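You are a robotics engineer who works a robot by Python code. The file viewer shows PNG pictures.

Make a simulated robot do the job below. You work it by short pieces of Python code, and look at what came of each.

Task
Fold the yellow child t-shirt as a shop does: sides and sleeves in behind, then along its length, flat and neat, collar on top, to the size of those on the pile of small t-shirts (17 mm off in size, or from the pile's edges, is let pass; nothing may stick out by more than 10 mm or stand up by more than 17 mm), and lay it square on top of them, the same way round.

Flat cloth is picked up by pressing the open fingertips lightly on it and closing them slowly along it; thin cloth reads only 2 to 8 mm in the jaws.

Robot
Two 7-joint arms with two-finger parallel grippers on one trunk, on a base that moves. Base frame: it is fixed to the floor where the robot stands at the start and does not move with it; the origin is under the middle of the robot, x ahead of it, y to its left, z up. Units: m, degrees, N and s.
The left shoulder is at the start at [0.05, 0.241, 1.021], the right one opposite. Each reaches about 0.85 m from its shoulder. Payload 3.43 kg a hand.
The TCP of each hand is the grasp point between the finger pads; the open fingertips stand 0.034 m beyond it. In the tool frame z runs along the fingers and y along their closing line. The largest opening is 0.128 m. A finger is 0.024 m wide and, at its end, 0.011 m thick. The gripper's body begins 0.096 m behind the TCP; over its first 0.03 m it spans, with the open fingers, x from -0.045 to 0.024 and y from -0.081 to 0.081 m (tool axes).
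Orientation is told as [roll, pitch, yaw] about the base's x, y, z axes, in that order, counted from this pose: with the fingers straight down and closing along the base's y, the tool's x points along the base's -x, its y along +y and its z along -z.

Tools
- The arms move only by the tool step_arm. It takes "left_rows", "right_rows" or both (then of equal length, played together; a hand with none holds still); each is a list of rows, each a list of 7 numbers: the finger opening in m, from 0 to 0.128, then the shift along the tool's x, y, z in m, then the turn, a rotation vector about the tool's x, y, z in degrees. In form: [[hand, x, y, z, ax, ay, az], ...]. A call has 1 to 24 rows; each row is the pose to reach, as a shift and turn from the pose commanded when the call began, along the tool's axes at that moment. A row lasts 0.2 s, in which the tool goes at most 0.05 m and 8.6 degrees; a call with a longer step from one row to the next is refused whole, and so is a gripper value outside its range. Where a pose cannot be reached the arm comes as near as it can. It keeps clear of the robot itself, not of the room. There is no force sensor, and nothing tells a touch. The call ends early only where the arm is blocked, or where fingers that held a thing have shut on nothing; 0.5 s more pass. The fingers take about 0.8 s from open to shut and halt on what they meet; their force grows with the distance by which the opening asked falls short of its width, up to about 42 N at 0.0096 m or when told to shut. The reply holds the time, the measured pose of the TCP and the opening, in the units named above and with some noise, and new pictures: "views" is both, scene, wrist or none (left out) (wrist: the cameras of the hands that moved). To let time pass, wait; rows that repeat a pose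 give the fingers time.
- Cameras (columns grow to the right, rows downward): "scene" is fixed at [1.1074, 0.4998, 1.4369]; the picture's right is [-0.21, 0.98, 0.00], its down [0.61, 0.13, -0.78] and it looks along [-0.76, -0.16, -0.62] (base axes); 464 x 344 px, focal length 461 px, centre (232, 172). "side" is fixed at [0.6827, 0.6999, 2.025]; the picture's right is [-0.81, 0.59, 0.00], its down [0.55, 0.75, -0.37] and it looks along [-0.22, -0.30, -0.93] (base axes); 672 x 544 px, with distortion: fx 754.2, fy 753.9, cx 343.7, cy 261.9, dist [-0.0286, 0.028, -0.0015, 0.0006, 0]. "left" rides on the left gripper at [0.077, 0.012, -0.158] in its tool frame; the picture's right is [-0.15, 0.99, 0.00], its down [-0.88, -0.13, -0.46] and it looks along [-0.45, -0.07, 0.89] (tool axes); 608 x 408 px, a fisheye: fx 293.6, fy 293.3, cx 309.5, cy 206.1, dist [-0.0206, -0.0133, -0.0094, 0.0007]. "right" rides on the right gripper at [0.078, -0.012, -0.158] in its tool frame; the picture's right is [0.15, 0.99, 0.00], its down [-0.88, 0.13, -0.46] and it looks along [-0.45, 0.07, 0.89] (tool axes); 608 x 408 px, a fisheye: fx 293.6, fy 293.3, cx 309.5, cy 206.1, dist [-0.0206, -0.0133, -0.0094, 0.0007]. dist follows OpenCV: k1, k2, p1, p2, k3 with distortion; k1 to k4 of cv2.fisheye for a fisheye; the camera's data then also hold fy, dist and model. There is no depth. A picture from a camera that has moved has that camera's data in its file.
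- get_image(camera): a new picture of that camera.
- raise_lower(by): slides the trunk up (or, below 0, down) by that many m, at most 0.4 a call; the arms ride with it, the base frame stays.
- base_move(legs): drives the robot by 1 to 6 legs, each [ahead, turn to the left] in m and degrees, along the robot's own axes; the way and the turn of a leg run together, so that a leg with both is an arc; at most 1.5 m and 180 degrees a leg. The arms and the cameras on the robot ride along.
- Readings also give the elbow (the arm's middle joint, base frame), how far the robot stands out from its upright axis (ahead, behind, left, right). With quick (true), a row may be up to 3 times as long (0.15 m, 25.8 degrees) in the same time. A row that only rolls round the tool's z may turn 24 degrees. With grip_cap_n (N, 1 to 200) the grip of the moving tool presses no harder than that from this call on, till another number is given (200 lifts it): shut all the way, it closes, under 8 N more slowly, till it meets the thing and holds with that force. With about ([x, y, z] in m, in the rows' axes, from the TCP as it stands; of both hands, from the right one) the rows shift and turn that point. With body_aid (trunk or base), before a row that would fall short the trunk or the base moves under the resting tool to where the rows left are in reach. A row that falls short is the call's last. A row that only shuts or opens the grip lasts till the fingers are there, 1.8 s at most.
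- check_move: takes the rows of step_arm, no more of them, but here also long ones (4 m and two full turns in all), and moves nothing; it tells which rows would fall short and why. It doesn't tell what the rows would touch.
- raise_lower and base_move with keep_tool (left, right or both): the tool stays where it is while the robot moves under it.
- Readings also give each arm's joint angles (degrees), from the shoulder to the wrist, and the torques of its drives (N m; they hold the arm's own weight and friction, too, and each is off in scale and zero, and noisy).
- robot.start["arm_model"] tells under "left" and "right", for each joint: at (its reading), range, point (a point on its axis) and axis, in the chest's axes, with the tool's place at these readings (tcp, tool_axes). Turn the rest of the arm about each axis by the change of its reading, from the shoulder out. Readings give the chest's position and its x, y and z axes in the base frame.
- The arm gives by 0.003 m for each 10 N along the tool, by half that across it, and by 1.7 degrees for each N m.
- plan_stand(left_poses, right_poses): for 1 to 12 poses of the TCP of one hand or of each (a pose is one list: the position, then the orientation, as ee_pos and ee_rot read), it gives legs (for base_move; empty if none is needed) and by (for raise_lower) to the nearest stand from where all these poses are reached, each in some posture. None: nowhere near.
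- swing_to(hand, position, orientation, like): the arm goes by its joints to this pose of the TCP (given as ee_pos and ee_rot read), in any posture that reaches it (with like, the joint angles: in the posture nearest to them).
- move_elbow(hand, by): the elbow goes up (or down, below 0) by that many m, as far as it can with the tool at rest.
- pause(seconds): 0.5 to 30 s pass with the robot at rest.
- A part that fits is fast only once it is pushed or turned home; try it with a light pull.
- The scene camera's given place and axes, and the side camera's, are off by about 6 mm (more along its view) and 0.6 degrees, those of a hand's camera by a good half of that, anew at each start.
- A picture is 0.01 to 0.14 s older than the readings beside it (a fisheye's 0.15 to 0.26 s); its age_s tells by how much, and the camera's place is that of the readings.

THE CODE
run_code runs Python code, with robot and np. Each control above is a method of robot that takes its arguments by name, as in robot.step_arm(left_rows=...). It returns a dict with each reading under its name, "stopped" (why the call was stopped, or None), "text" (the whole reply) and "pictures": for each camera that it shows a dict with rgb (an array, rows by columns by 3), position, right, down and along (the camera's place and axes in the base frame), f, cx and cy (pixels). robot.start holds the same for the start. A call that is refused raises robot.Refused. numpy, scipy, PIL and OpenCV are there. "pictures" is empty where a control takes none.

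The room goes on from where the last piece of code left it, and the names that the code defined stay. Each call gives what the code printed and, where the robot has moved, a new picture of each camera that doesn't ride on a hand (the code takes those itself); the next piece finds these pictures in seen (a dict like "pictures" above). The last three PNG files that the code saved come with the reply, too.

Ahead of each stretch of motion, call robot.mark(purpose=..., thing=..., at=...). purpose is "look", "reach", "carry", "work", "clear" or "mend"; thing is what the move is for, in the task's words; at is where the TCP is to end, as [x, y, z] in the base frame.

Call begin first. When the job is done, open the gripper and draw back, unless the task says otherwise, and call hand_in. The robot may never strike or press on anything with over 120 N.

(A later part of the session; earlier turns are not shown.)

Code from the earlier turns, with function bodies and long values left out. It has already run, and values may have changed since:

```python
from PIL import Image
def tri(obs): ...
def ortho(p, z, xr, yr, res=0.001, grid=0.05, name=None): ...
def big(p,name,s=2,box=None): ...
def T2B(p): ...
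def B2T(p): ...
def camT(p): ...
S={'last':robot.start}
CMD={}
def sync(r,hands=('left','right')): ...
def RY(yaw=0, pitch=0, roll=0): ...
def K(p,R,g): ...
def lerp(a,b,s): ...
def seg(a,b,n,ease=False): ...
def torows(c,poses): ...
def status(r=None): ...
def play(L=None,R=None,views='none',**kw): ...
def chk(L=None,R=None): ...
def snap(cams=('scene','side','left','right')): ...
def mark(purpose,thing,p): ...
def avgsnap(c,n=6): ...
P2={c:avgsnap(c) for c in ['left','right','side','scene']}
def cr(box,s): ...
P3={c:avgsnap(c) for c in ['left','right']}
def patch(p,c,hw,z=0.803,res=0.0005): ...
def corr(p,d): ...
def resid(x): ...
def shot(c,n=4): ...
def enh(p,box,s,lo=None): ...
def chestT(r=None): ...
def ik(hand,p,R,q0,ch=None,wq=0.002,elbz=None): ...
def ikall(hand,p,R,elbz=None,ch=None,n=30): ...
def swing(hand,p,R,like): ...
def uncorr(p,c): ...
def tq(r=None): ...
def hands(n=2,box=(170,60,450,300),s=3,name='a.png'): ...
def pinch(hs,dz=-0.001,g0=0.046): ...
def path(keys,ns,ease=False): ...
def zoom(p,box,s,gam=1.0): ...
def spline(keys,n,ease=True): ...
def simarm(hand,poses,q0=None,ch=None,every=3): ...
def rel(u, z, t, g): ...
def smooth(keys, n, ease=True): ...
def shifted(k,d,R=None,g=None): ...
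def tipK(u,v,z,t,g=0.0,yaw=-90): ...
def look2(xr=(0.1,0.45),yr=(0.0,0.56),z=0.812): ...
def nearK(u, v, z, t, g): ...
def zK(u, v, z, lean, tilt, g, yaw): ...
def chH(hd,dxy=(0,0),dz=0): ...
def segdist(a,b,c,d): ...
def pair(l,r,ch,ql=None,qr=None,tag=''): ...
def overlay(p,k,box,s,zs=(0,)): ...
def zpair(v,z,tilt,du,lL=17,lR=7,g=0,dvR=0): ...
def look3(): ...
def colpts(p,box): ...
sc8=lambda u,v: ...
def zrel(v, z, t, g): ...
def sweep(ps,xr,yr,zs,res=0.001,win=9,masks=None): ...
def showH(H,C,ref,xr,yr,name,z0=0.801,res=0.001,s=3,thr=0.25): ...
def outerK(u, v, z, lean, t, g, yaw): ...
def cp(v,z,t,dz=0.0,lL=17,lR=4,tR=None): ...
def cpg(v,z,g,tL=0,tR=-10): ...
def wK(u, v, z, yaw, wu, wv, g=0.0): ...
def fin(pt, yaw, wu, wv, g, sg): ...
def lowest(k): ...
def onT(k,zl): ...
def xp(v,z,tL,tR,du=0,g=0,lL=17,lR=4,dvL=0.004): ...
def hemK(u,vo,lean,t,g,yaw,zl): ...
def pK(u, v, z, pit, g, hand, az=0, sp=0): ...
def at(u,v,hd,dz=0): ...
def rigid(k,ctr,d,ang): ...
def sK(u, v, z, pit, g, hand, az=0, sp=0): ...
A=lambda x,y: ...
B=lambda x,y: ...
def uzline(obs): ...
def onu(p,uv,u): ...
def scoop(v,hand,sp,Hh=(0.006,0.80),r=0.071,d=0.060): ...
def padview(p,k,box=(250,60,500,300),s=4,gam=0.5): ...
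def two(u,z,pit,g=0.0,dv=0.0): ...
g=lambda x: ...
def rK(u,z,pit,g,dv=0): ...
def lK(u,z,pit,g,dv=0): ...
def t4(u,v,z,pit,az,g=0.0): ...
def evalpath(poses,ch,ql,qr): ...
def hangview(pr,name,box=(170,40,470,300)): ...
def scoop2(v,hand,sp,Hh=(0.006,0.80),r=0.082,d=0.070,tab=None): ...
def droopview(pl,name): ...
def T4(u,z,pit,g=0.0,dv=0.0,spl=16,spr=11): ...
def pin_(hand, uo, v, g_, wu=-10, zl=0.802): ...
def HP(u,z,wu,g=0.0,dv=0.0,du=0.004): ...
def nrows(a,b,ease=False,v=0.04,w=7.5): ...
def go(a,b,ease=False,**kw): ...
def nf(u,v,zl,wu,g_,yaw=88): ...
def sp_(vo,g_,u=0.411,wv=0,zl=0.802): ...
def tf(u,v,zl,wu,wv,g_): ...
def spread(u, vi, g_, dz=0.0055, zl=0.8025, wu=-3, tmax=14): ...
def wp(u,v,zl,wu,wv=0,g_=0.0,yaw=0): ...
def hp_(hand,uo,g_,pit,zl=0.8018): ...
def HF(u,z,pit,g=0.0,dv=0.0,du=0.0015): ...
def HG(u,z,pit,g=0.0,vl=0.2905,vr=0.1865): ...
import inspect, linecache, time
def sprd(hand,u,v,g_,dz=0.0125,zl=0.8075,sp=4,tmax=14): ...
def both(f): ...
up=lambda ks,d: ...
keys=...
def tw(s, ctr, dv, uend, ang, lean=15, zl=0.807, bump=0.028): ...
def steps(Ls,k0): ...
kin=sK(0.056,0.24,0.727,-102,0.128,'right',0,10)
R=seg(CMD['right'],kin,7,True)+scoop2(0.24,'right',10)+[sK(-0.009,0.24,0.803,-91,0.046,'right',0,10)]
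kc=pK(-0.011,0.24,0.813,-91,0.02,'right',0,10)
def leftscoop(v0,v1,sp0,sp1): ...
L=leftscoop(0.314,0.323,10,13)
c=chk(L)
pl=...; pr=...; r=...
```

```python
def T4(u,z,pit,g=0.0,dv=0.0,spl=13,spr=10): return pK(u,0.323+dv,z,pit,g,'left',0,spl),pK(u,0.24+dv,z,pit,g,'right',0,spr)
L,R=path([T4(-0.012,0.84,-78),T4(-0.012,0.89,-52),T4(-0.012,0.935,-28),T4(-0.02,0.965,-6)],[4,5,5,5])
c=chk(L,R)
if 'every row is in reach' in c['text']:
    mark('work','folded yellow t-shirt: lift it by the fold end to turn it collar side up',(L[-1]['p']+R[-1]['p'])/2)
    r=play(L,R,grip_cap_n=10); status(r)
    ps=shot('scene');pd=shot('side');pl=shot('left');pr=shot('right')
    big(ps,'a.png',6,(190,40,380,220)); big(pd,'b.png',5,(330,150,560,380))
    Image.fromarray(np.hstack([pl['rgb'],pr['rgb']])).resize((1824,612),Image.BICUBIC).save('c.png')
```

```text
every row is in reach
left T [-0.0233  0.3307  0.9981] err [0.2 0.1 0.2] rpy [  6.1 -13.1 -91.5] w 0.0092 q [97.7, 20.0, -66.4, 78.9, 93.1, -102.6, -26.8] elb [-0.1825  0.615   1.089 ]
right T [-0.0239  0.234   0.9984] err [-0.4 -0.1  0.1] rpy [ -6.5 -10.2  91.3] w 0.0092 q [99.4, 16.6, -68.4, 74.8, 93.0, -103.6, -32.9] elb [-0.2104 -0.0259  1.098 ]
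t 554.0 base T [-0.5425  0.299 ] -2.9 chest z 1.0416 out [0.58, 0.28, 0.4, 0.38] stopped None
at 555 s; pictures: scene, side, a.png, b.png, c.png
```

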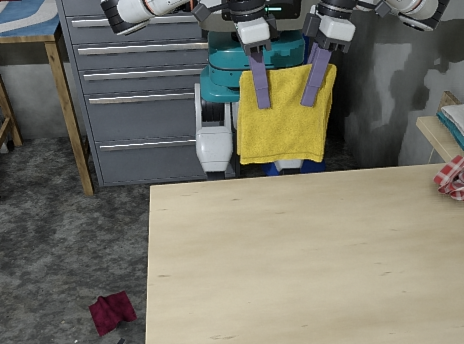

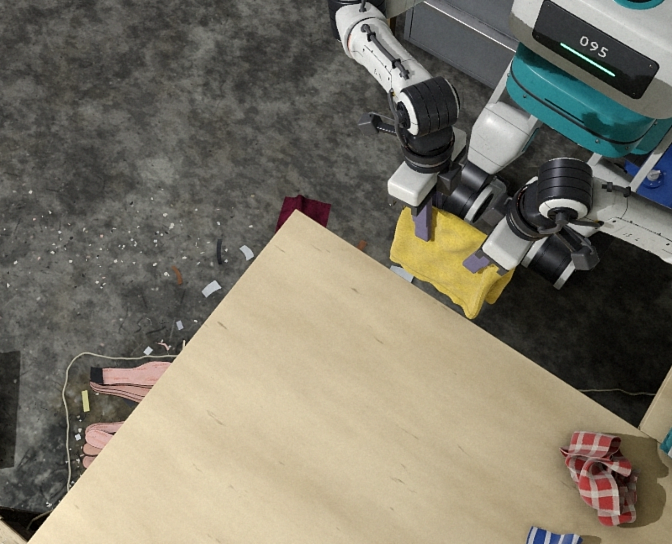

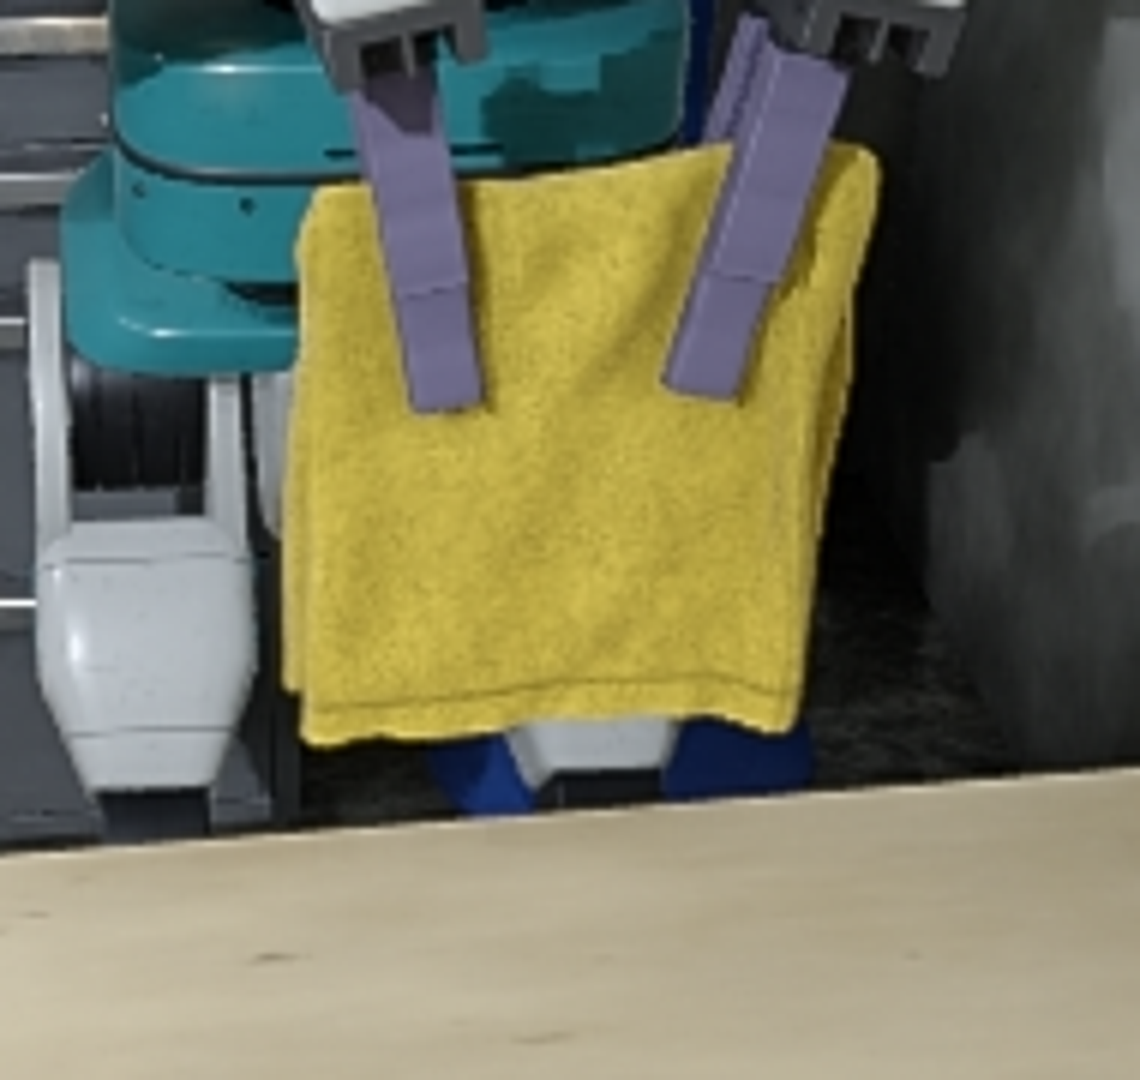

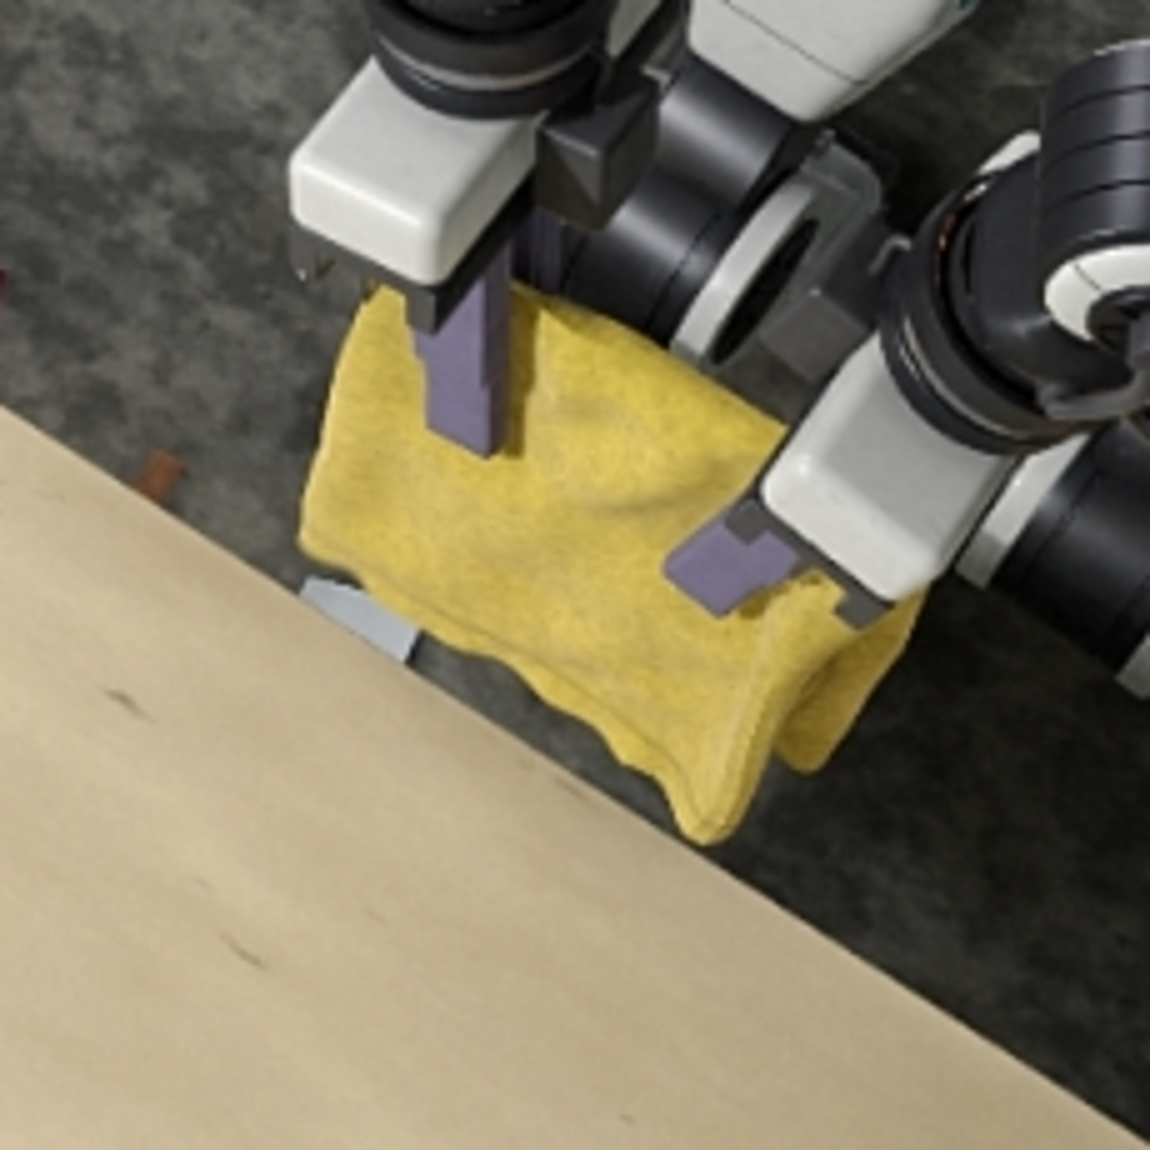

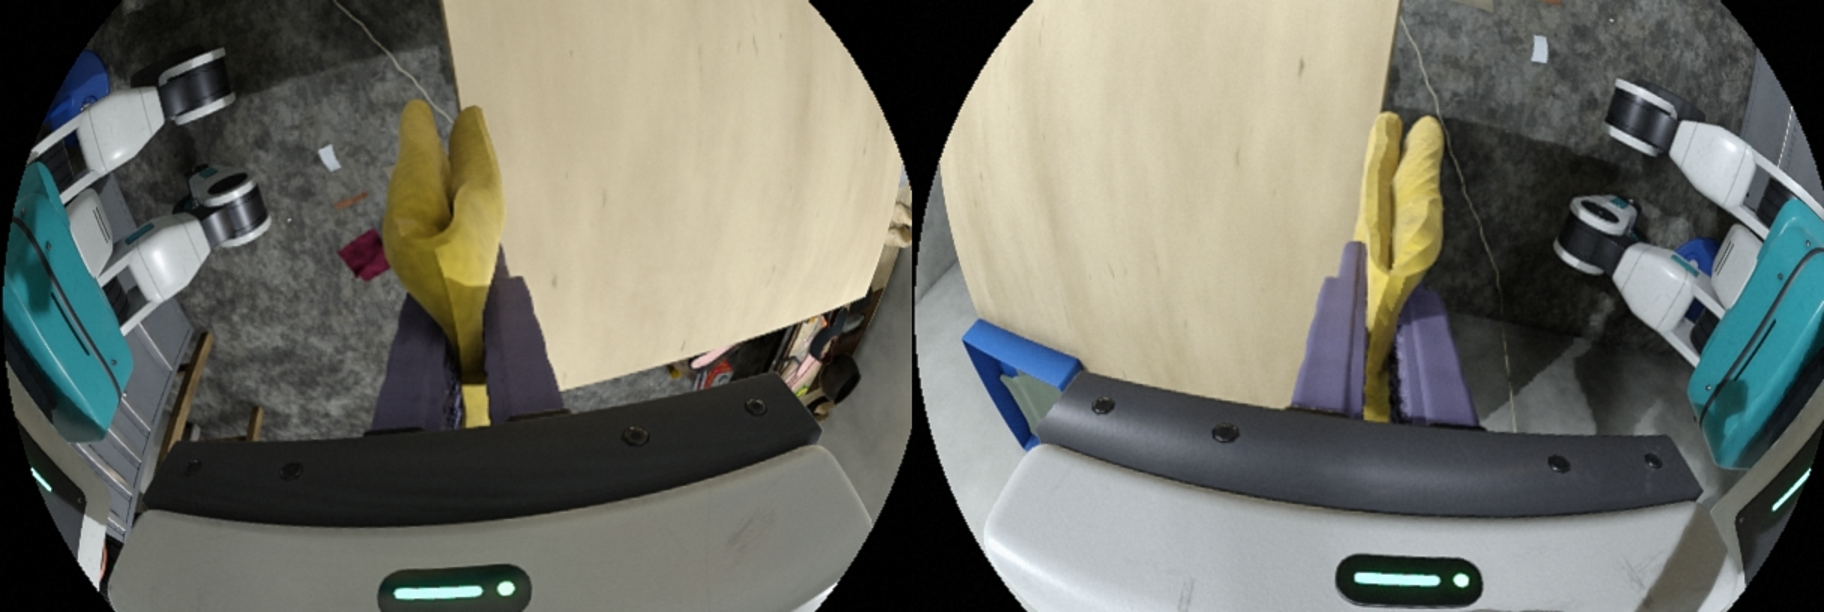

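```python
mark('work','folded yellow t-shirt: lay it on the table collar side up',[0.17,0.28,0.85])
r=robot.base_move(legs=[[0.25,0]],keep_tool='both'); S['last']=r; status(r)
sync(r); CMD['left']['g']=0.0; CMD['right']['g']=0.0
L,R=path([T4(-0.028,0.925,-4),T4(0.01,0.895,5),T4(0.065,0.862,16),T4(0.115,0.836,25),T4(0.168,0.821,30)],[3,4,6,5,5])
c=chk(L,R)
if 'every row is in reach' in c['text']:
    r=play(L,R,grip_cap_n=10); status(r)
    ps=shot('scene');pd=shot('side');pl=shot('left');pr=shot('right')
    a=ortho(pd,0.825,(-0.06,0.30),(0.10,0.46),res=0.0004); Image.fromarray(g(a)).save('b.png')
    Image.fromarray(np.hstack([pl['rgb'],pr['rgb']])).resize((1824,612),Image.BICUBIC).save('c.png')
```

```text
left T [-0.0238  0.3297  0.9979] err [-0.4 -0.9 -0. ] rpy [  5.8 -12.9 -91.4] w 0.0092 q [100.6, 27.0, -56.8, 129.1, 112.7, -101.8, 20.6] elb [0.052  0.6401 1.106 ]
right T [-0.0239  0.2336  0.9979] err [-0.4 -0.5 -0.4] rpy [ -6.  -10.1  91.1] w 0.0092 q [101.8, 23.7, -59.2, 125.6, 112.5, -102.8, 14.8] elb [ 0.0218 -0.076   1.112 ]
t 560.6 base T [-0.2902  0.2903] -2.8 chest z 1.0427 out [0.4, 0.28, 0.44, 0.42] stopped None
every row is in reach
left T [0.1843 0.3307 0.85  ] err [-0.2  0.   0.3] rpy [-30.4 -11.2 -83.7] w 0.0096 q [82.8, 15.7, -74.0, 59.4, 108.4, -108.0, -34.6] elb [0.0735 0.579  1.01  ]
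right T [0.184  0.2343 0.8501] err [-0.7  0.2  0.1] rpy [30.4 -8.5 85.1] w 0.0092 q [87.6, 5.2, -81.9, 47.1, 110.8, -109.8, -42.8] elb [0.0542 0.0228 1.032 ]
t 565.7 base T [-0.2902  0.2903] -2.8 chest z 1.0428 out [0.66, 0.28, 0.38, 0.32] stopped None
at 566 s; pictures: scene, side, b.png, c.png
```

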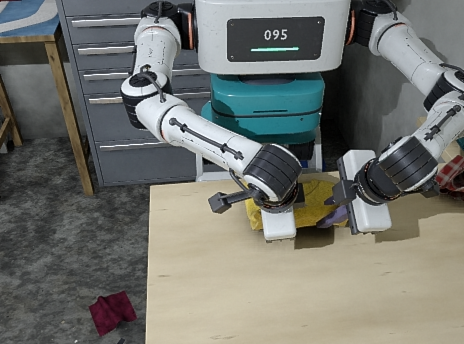

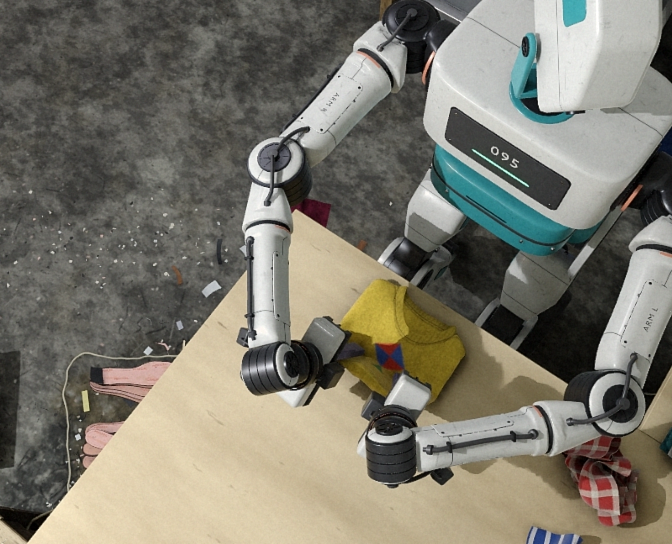

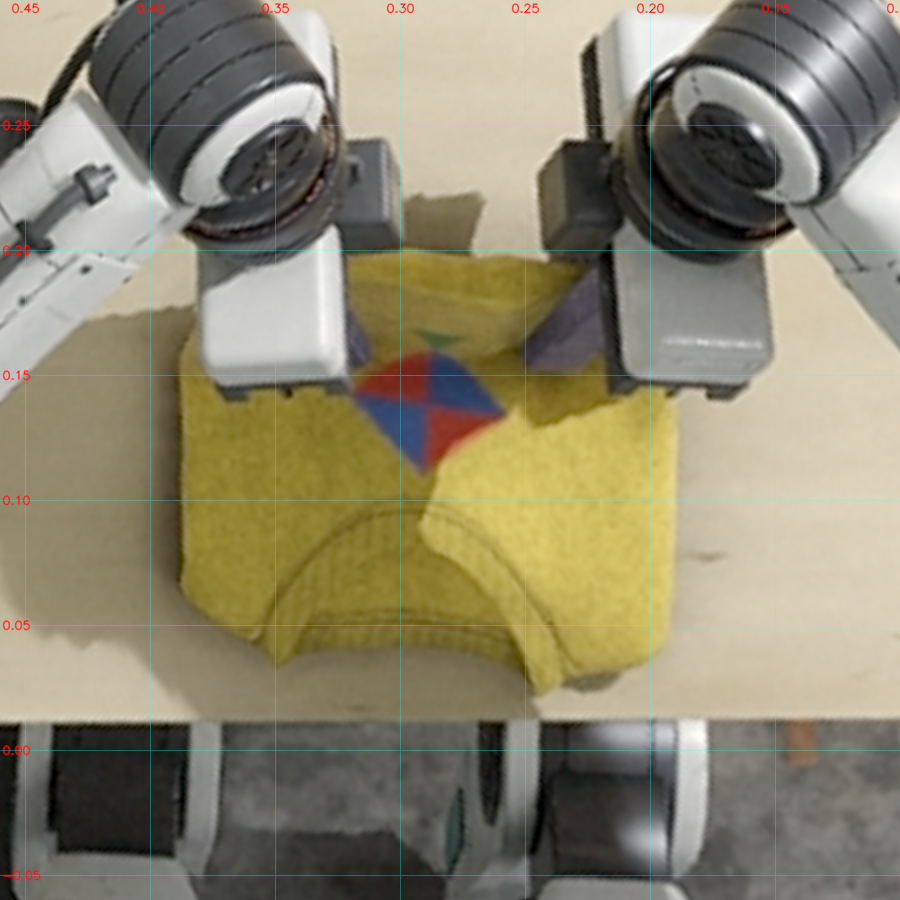

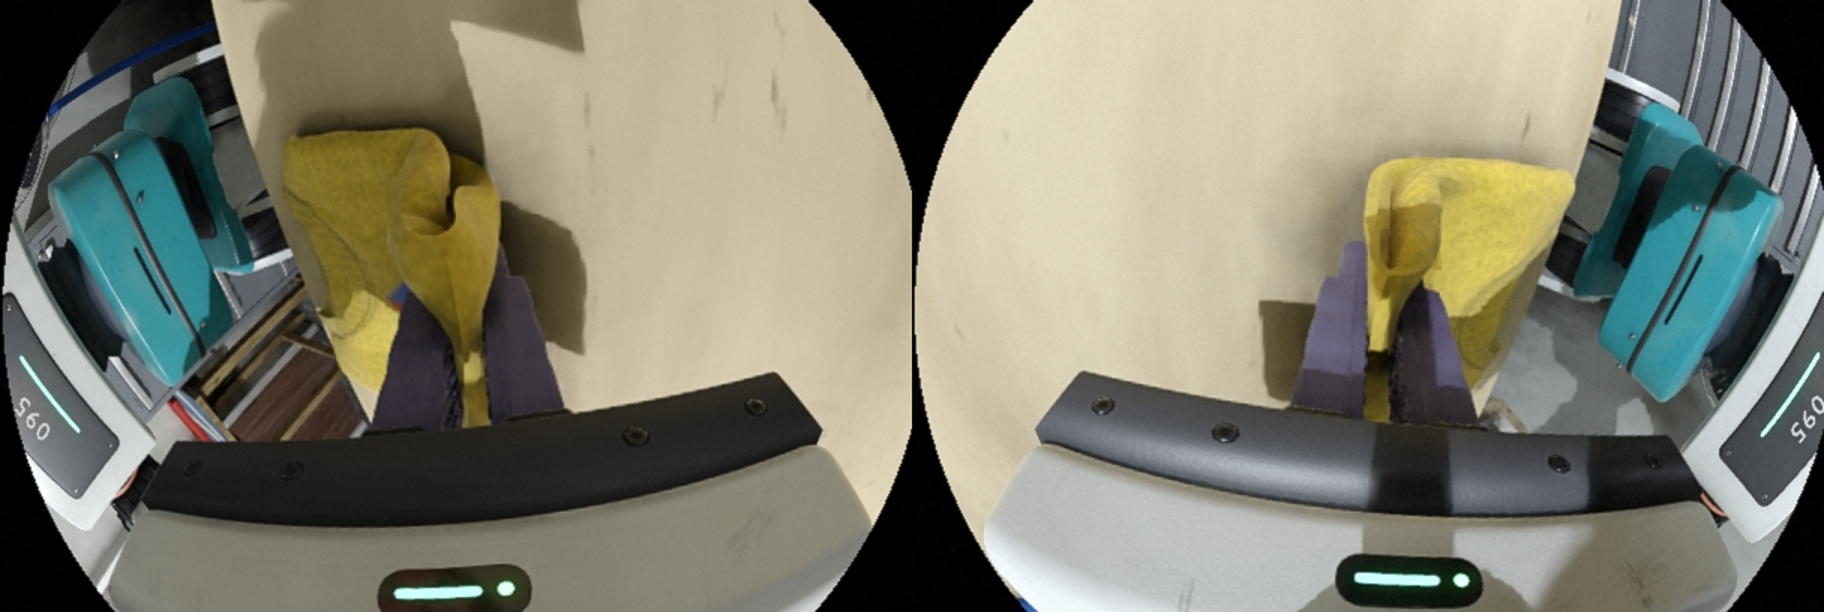

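```python
n=np.array([-np.cos(np.radians(30)),0,np.sin(np.radians(30))])
k1=(shifted(CMD['left'],n*0.009,g=0.036),shifted(CMD['right'],n*0.009,g=0.036))
k4=(pK(0.15,0.42,0.925,-4,0.06,'left',0,12),pK(0.15,0.14,0.925,-4,0.06,'right',0,12))
L,R=path([k1,T4(0.194,0.852,24,0.05),T4(0.217,0.905,13,0.05),k4],[3,4,4,5])
c=chk(L,R)
if 'every row is in reach' in c['text']:
    mark('clear','yellow t-shirt: let go of the fold end',k4[0]['p'])
    r=play(L,R,grip_cap_n=200); status(r)
    ps=shot('scene');pd=shot('side');pl=shot('left');pr=shot('right')
    xr=(-0.01,0.28); yr=(0.14,0.43)
    H,C=sweep([pd,ps],xr,yr,np.arange(0.79,0.875,0.002),win=13); showH(H,C,pd,xr,yr,'a.png',thr=0.2,s=3)
    big(ps,'b.png',6,(190,140,380,290))
    Image.fromarray(np.hstack([pl['rgb'],pr['rgb']])).resize((1824,612),Image.BICUBIC).save('c.png')
```

```text
every row is in reach
left T [0.148  0.4267 0.9579] err [ 0.3 -0.4 -0.3] rpy [  4.1 -12.  -90.8] w 0.0601 q [94.5, 45.1, -68.3, 107.2, 102.0, -100.0, -22.4] elb [0.0094 0.7232 1.069 ]
right T [0.1474 0.133  0.9584] err [-0.3  0.   0.2] rpy [ -4.1 -12.   90.7] w 0.0607 q [97.9, 40.7, -73.2, 102.1, 103.3, -97.5, -28.4] elb [-0.0213 -0.1533  1.083 ]
t 573.2 base T [-0.2901  0.2902] -2.8 chest z 1.0432 out [0.51, 0.28, 0.52, 0.5] stopped None
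at 573 s; pictures: scene, side, a.png, b.png, c.png
```

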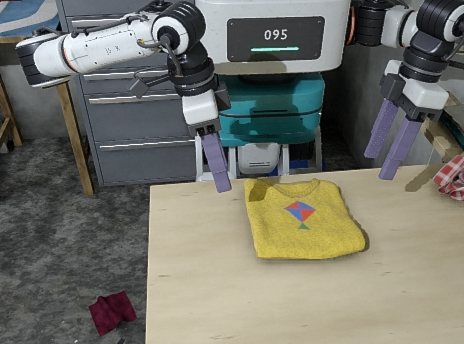

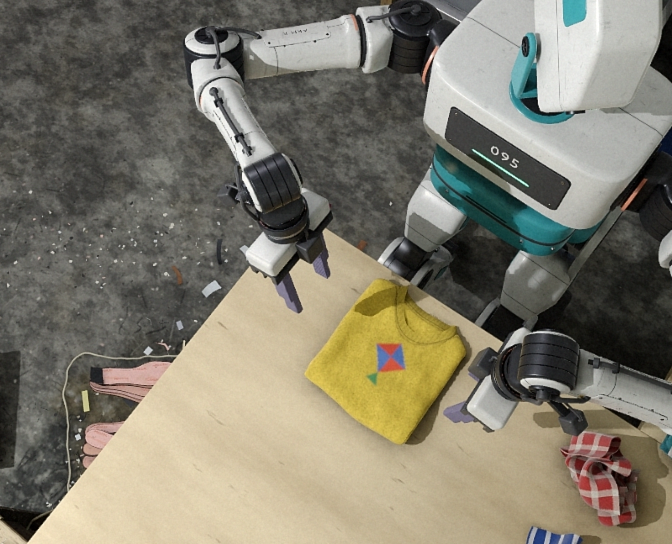

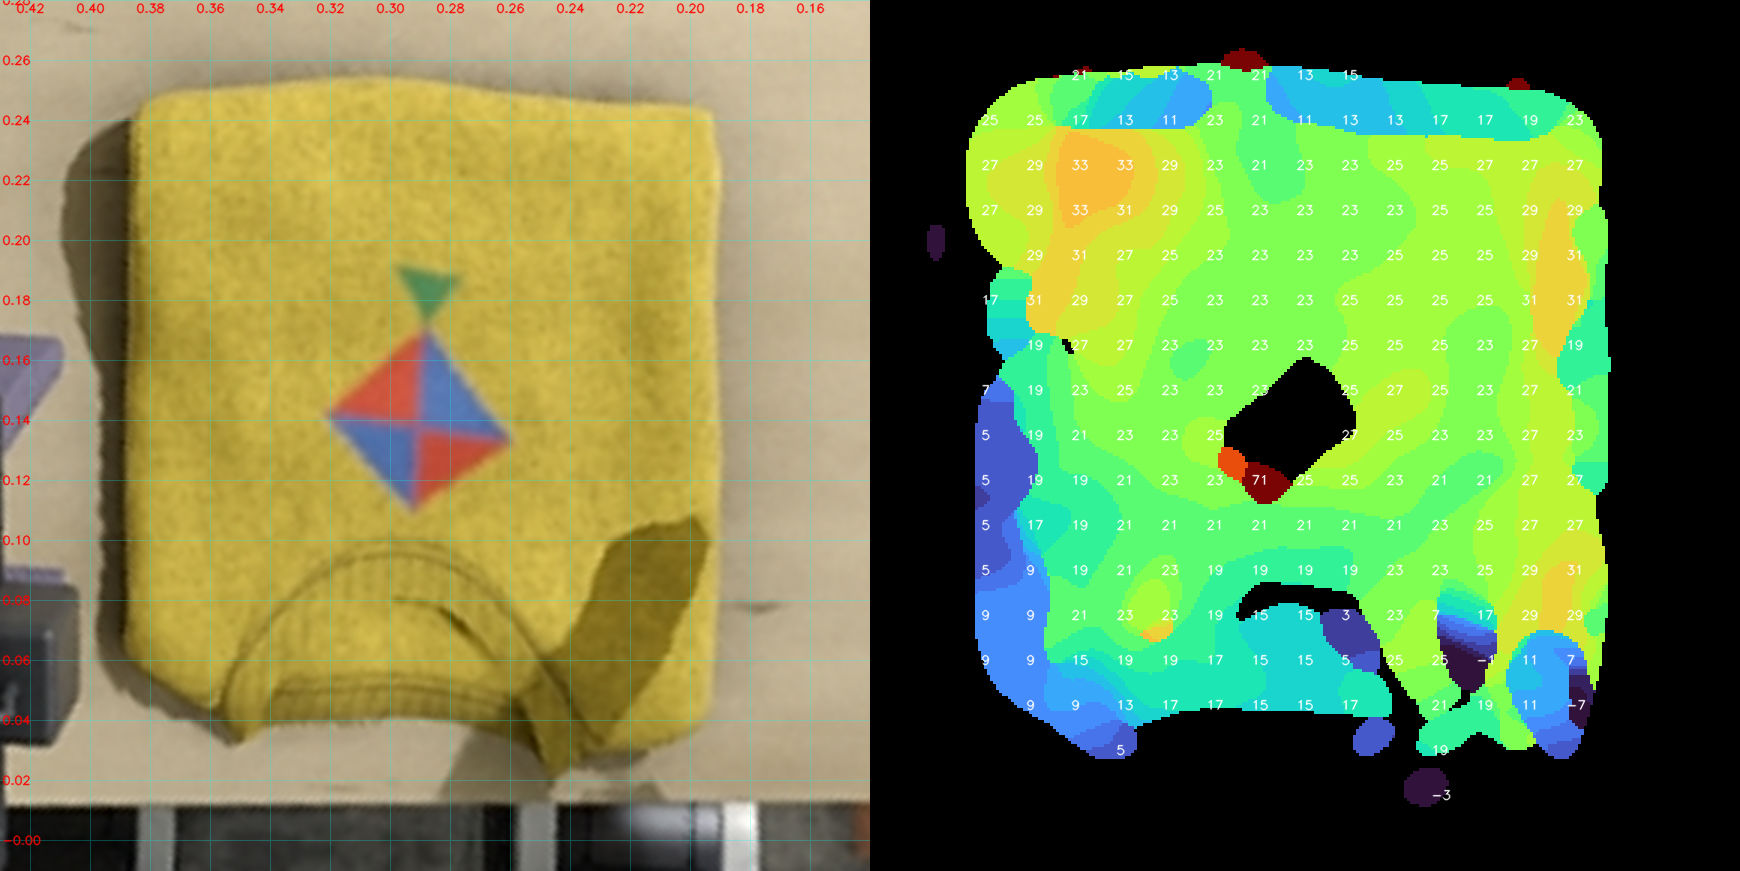

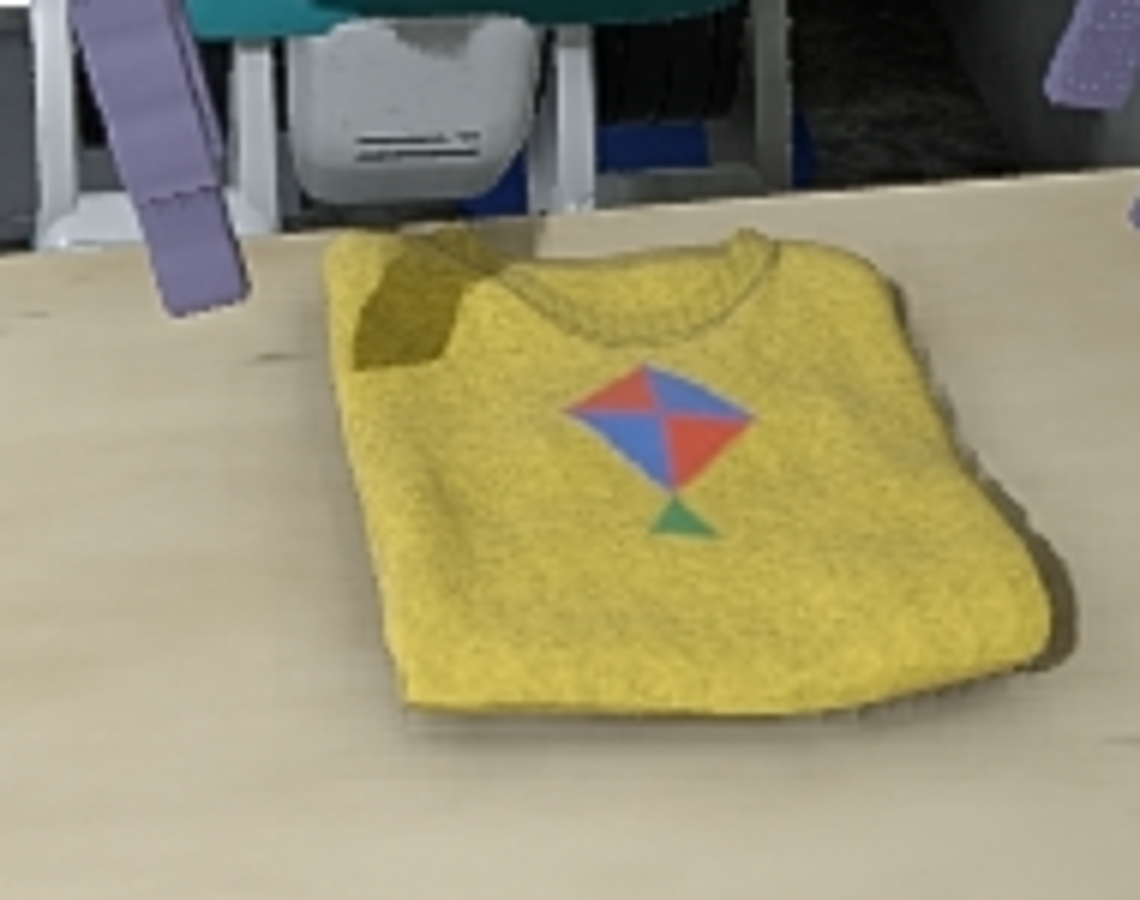

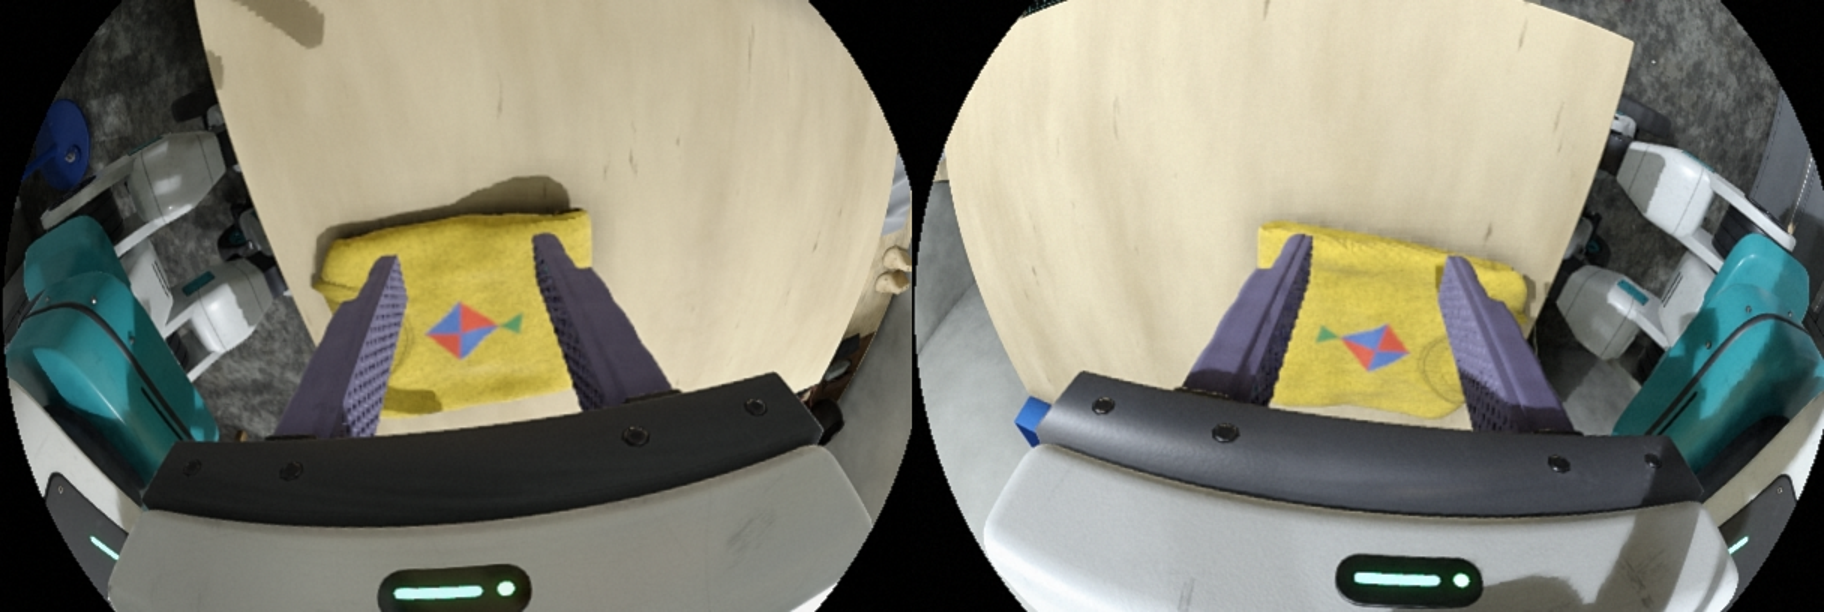

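```python
Q={c:shot(c,8) for c in ['left','right','side','scene']}
def ymask(im):
    im=im.astype(np.float32); 
    yel=(im[...,2]<0.56*im[...,0])&(im[...,2]<0.62*im[...,1])&(im[...,0]>45)
    return yel
def tablemask(im):
    im=im.astype(np.float32); r_,g_,b_=im[...,0],im[...,1],im[...,2]
    return (b_>0.56*r_)&(b_<0.93*r_)&(g_<1.02*r_)&(g_>0.8*r_)&(r_>40)
xr=(-0.01,0.28); yr=(0.15,0.43)
ims=[ortho(Q[c],0.816,xr,yr,res=0.0006,grid=0.02) for c in ['side','left','right','scene']]
Image.fromarray(np.vstack([np.hstack(ims[:2]),np.hstack(ims[2:])])).resize((1866,1932)).save('a.png')
Image.fromarray(np.hstack([zoom(Q['left'],(190,100,420,300),4,0.8),zoom(Q['right'],(200,100,430,300),4,0.8)])).save('b.png')
for c in Q: print(c,np.round(Q[c]['position'],3))
```

```text
left [0.147 0.534 1.098]
right [0.152 0.028 1.1  ]
side [0.434 0.411 2.022]
scene [0.771 0.09  1.437]
at 573 s; pictures: a.png, b.png
```

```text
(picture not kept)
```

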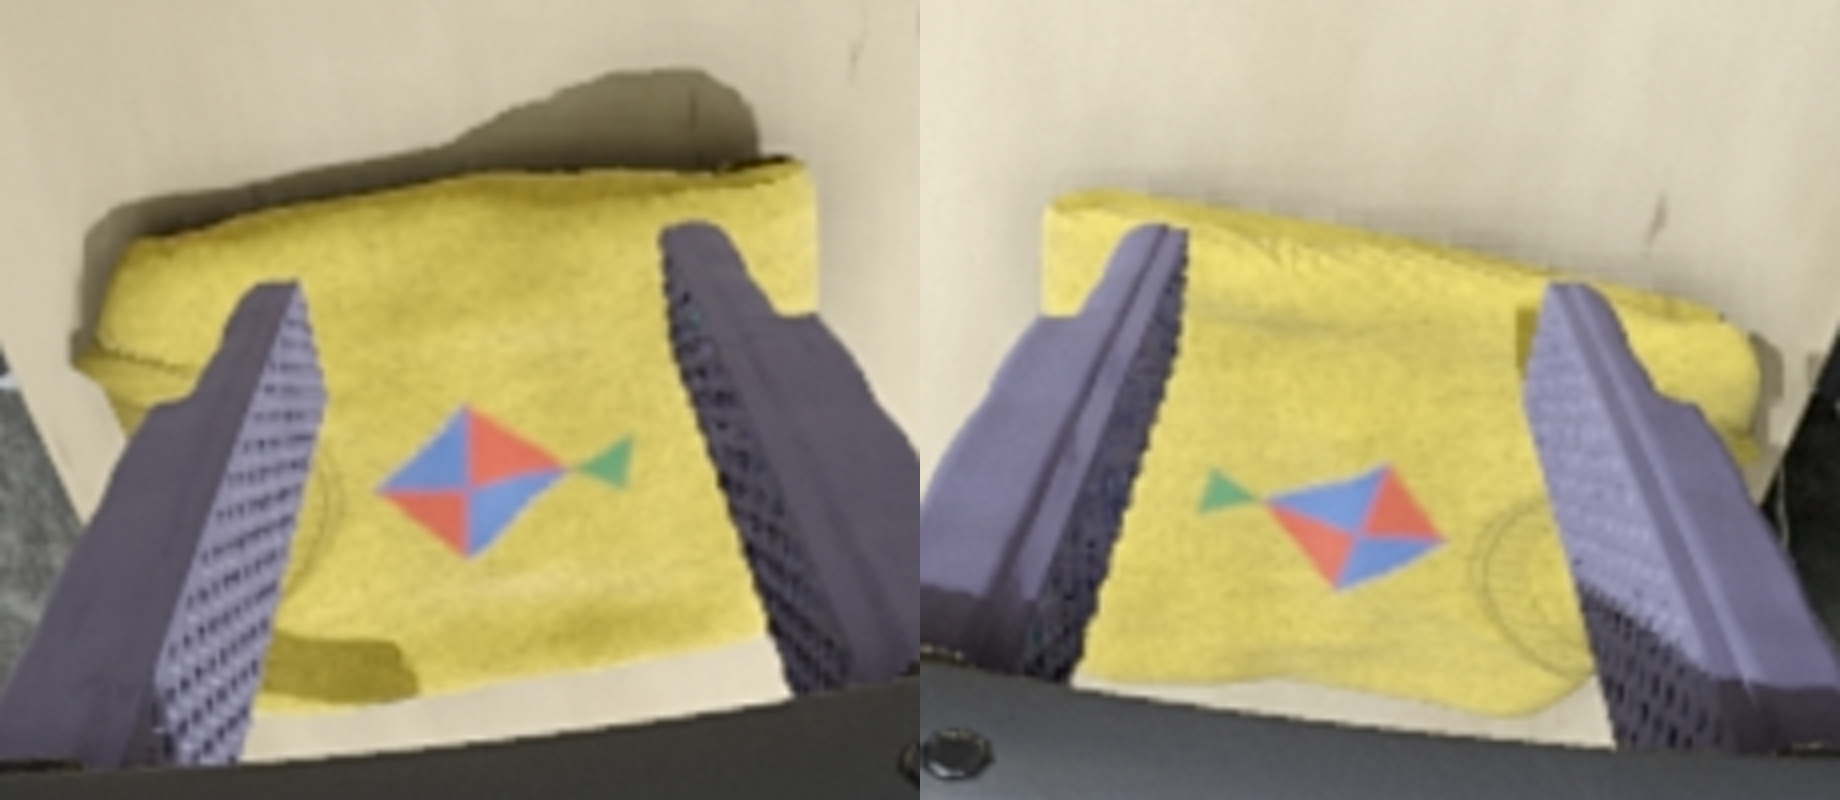

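```python
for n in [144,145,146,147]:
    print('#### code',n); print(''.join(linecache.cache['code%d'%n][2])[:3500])
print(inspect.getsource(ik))
pics=[]
for k,v in list(globals().items()):
    if isinstance(v,dict):
        if 'rgb' in v: pics.append((k,np.round(v['position'],2)))
        else:
            for kk,vv in v.items():
                if isinstance(vv,dict) and 'rgb' in vv: pics.append((k+'.'+str(kk),np.round(vv['position'],2)))
print([(a,list(b)) for a,b in pics if b[1]>0.55 and b[2]<1.4].__repr__().replace('np.float64',''))
```

```text
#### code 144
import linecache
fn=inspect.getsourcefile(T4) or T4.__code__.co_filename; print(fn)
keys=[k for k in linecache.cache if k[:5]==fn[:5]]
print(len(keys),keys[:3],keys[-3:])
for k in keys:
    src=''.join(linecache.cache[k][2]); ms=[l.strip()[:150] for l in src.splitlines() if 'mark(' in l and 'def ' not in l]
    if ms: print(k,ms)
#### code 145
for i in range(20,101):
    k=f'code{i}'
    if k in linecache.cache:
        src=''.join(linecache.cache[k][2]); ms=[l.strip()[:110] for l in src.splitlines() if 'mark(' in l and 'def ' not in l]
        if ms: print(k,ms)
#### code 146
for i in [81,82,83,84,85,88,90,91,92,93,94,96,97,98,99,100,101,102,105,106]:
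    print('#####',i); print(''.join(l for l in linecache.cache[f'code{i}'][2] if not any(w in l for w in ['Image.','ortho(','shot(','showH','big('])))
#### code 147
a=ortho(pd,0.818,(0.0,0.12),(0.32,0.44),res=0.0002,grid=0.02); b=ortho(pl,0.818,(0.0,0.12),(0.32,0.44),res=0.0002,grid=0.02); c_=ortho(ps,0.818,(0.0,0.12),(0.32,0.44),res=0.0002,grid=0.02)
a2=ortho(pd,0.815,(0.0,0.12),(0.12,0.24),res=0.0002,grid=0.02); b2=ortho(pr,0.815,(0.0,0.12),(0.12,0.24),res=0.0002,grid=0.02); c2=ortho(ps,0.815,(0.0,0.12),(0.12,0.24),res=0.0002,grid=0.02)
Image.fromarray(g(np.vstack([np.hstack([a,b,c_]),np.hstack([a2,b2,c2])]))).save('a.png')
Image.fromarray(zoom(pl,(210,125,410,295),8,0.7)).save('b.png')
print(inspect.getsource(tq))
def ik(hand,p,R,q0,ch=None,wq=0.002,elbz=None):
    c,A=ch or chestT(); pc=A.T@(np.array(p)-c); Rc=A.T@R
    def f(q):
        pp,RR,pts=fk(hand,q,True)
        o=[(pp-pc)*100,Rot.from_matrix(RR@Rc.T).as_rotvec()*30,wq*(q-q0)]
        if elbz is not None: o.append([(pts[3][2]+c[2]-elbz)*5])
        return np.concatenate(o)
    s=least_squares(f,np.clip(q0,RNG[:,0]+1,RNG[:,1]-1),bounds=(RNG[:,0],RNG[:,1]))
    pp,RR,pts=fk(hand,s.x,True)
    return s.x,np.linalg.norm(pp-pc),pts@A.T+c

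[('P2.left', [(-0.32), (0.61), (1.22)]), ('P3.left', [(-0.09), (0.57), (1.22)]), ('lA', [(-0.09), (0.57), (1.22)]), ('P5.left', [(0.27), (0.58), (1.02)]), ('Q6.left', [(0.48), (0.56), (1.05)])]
at 573 s; pictures: none, as the robot has not moved
```

```python
big(P2['left'],'a.png',3); big(P3['left'],'b.png',3)
a=ortho(P2['left'],0.835,(-0.26,0.10),(0.65,0.99),res=0.0004,grid=0.02); b=ortho(P3['left'],0.835,(-0.26,0.10),(0.65,0.99),res=0.0004,grid=0.02)
Image.fromarray(g(np.hstack([a,b]))).save('c.png')
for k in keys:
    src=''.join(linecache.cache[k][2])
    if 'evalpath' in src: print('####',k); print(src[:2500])
```

```text
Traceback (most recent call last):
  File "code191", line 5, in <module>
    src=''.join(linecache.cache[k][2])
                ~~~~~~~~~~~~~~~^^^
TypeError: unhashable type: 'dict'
at 573 s; pictures: a.png, b.png, c.png
```

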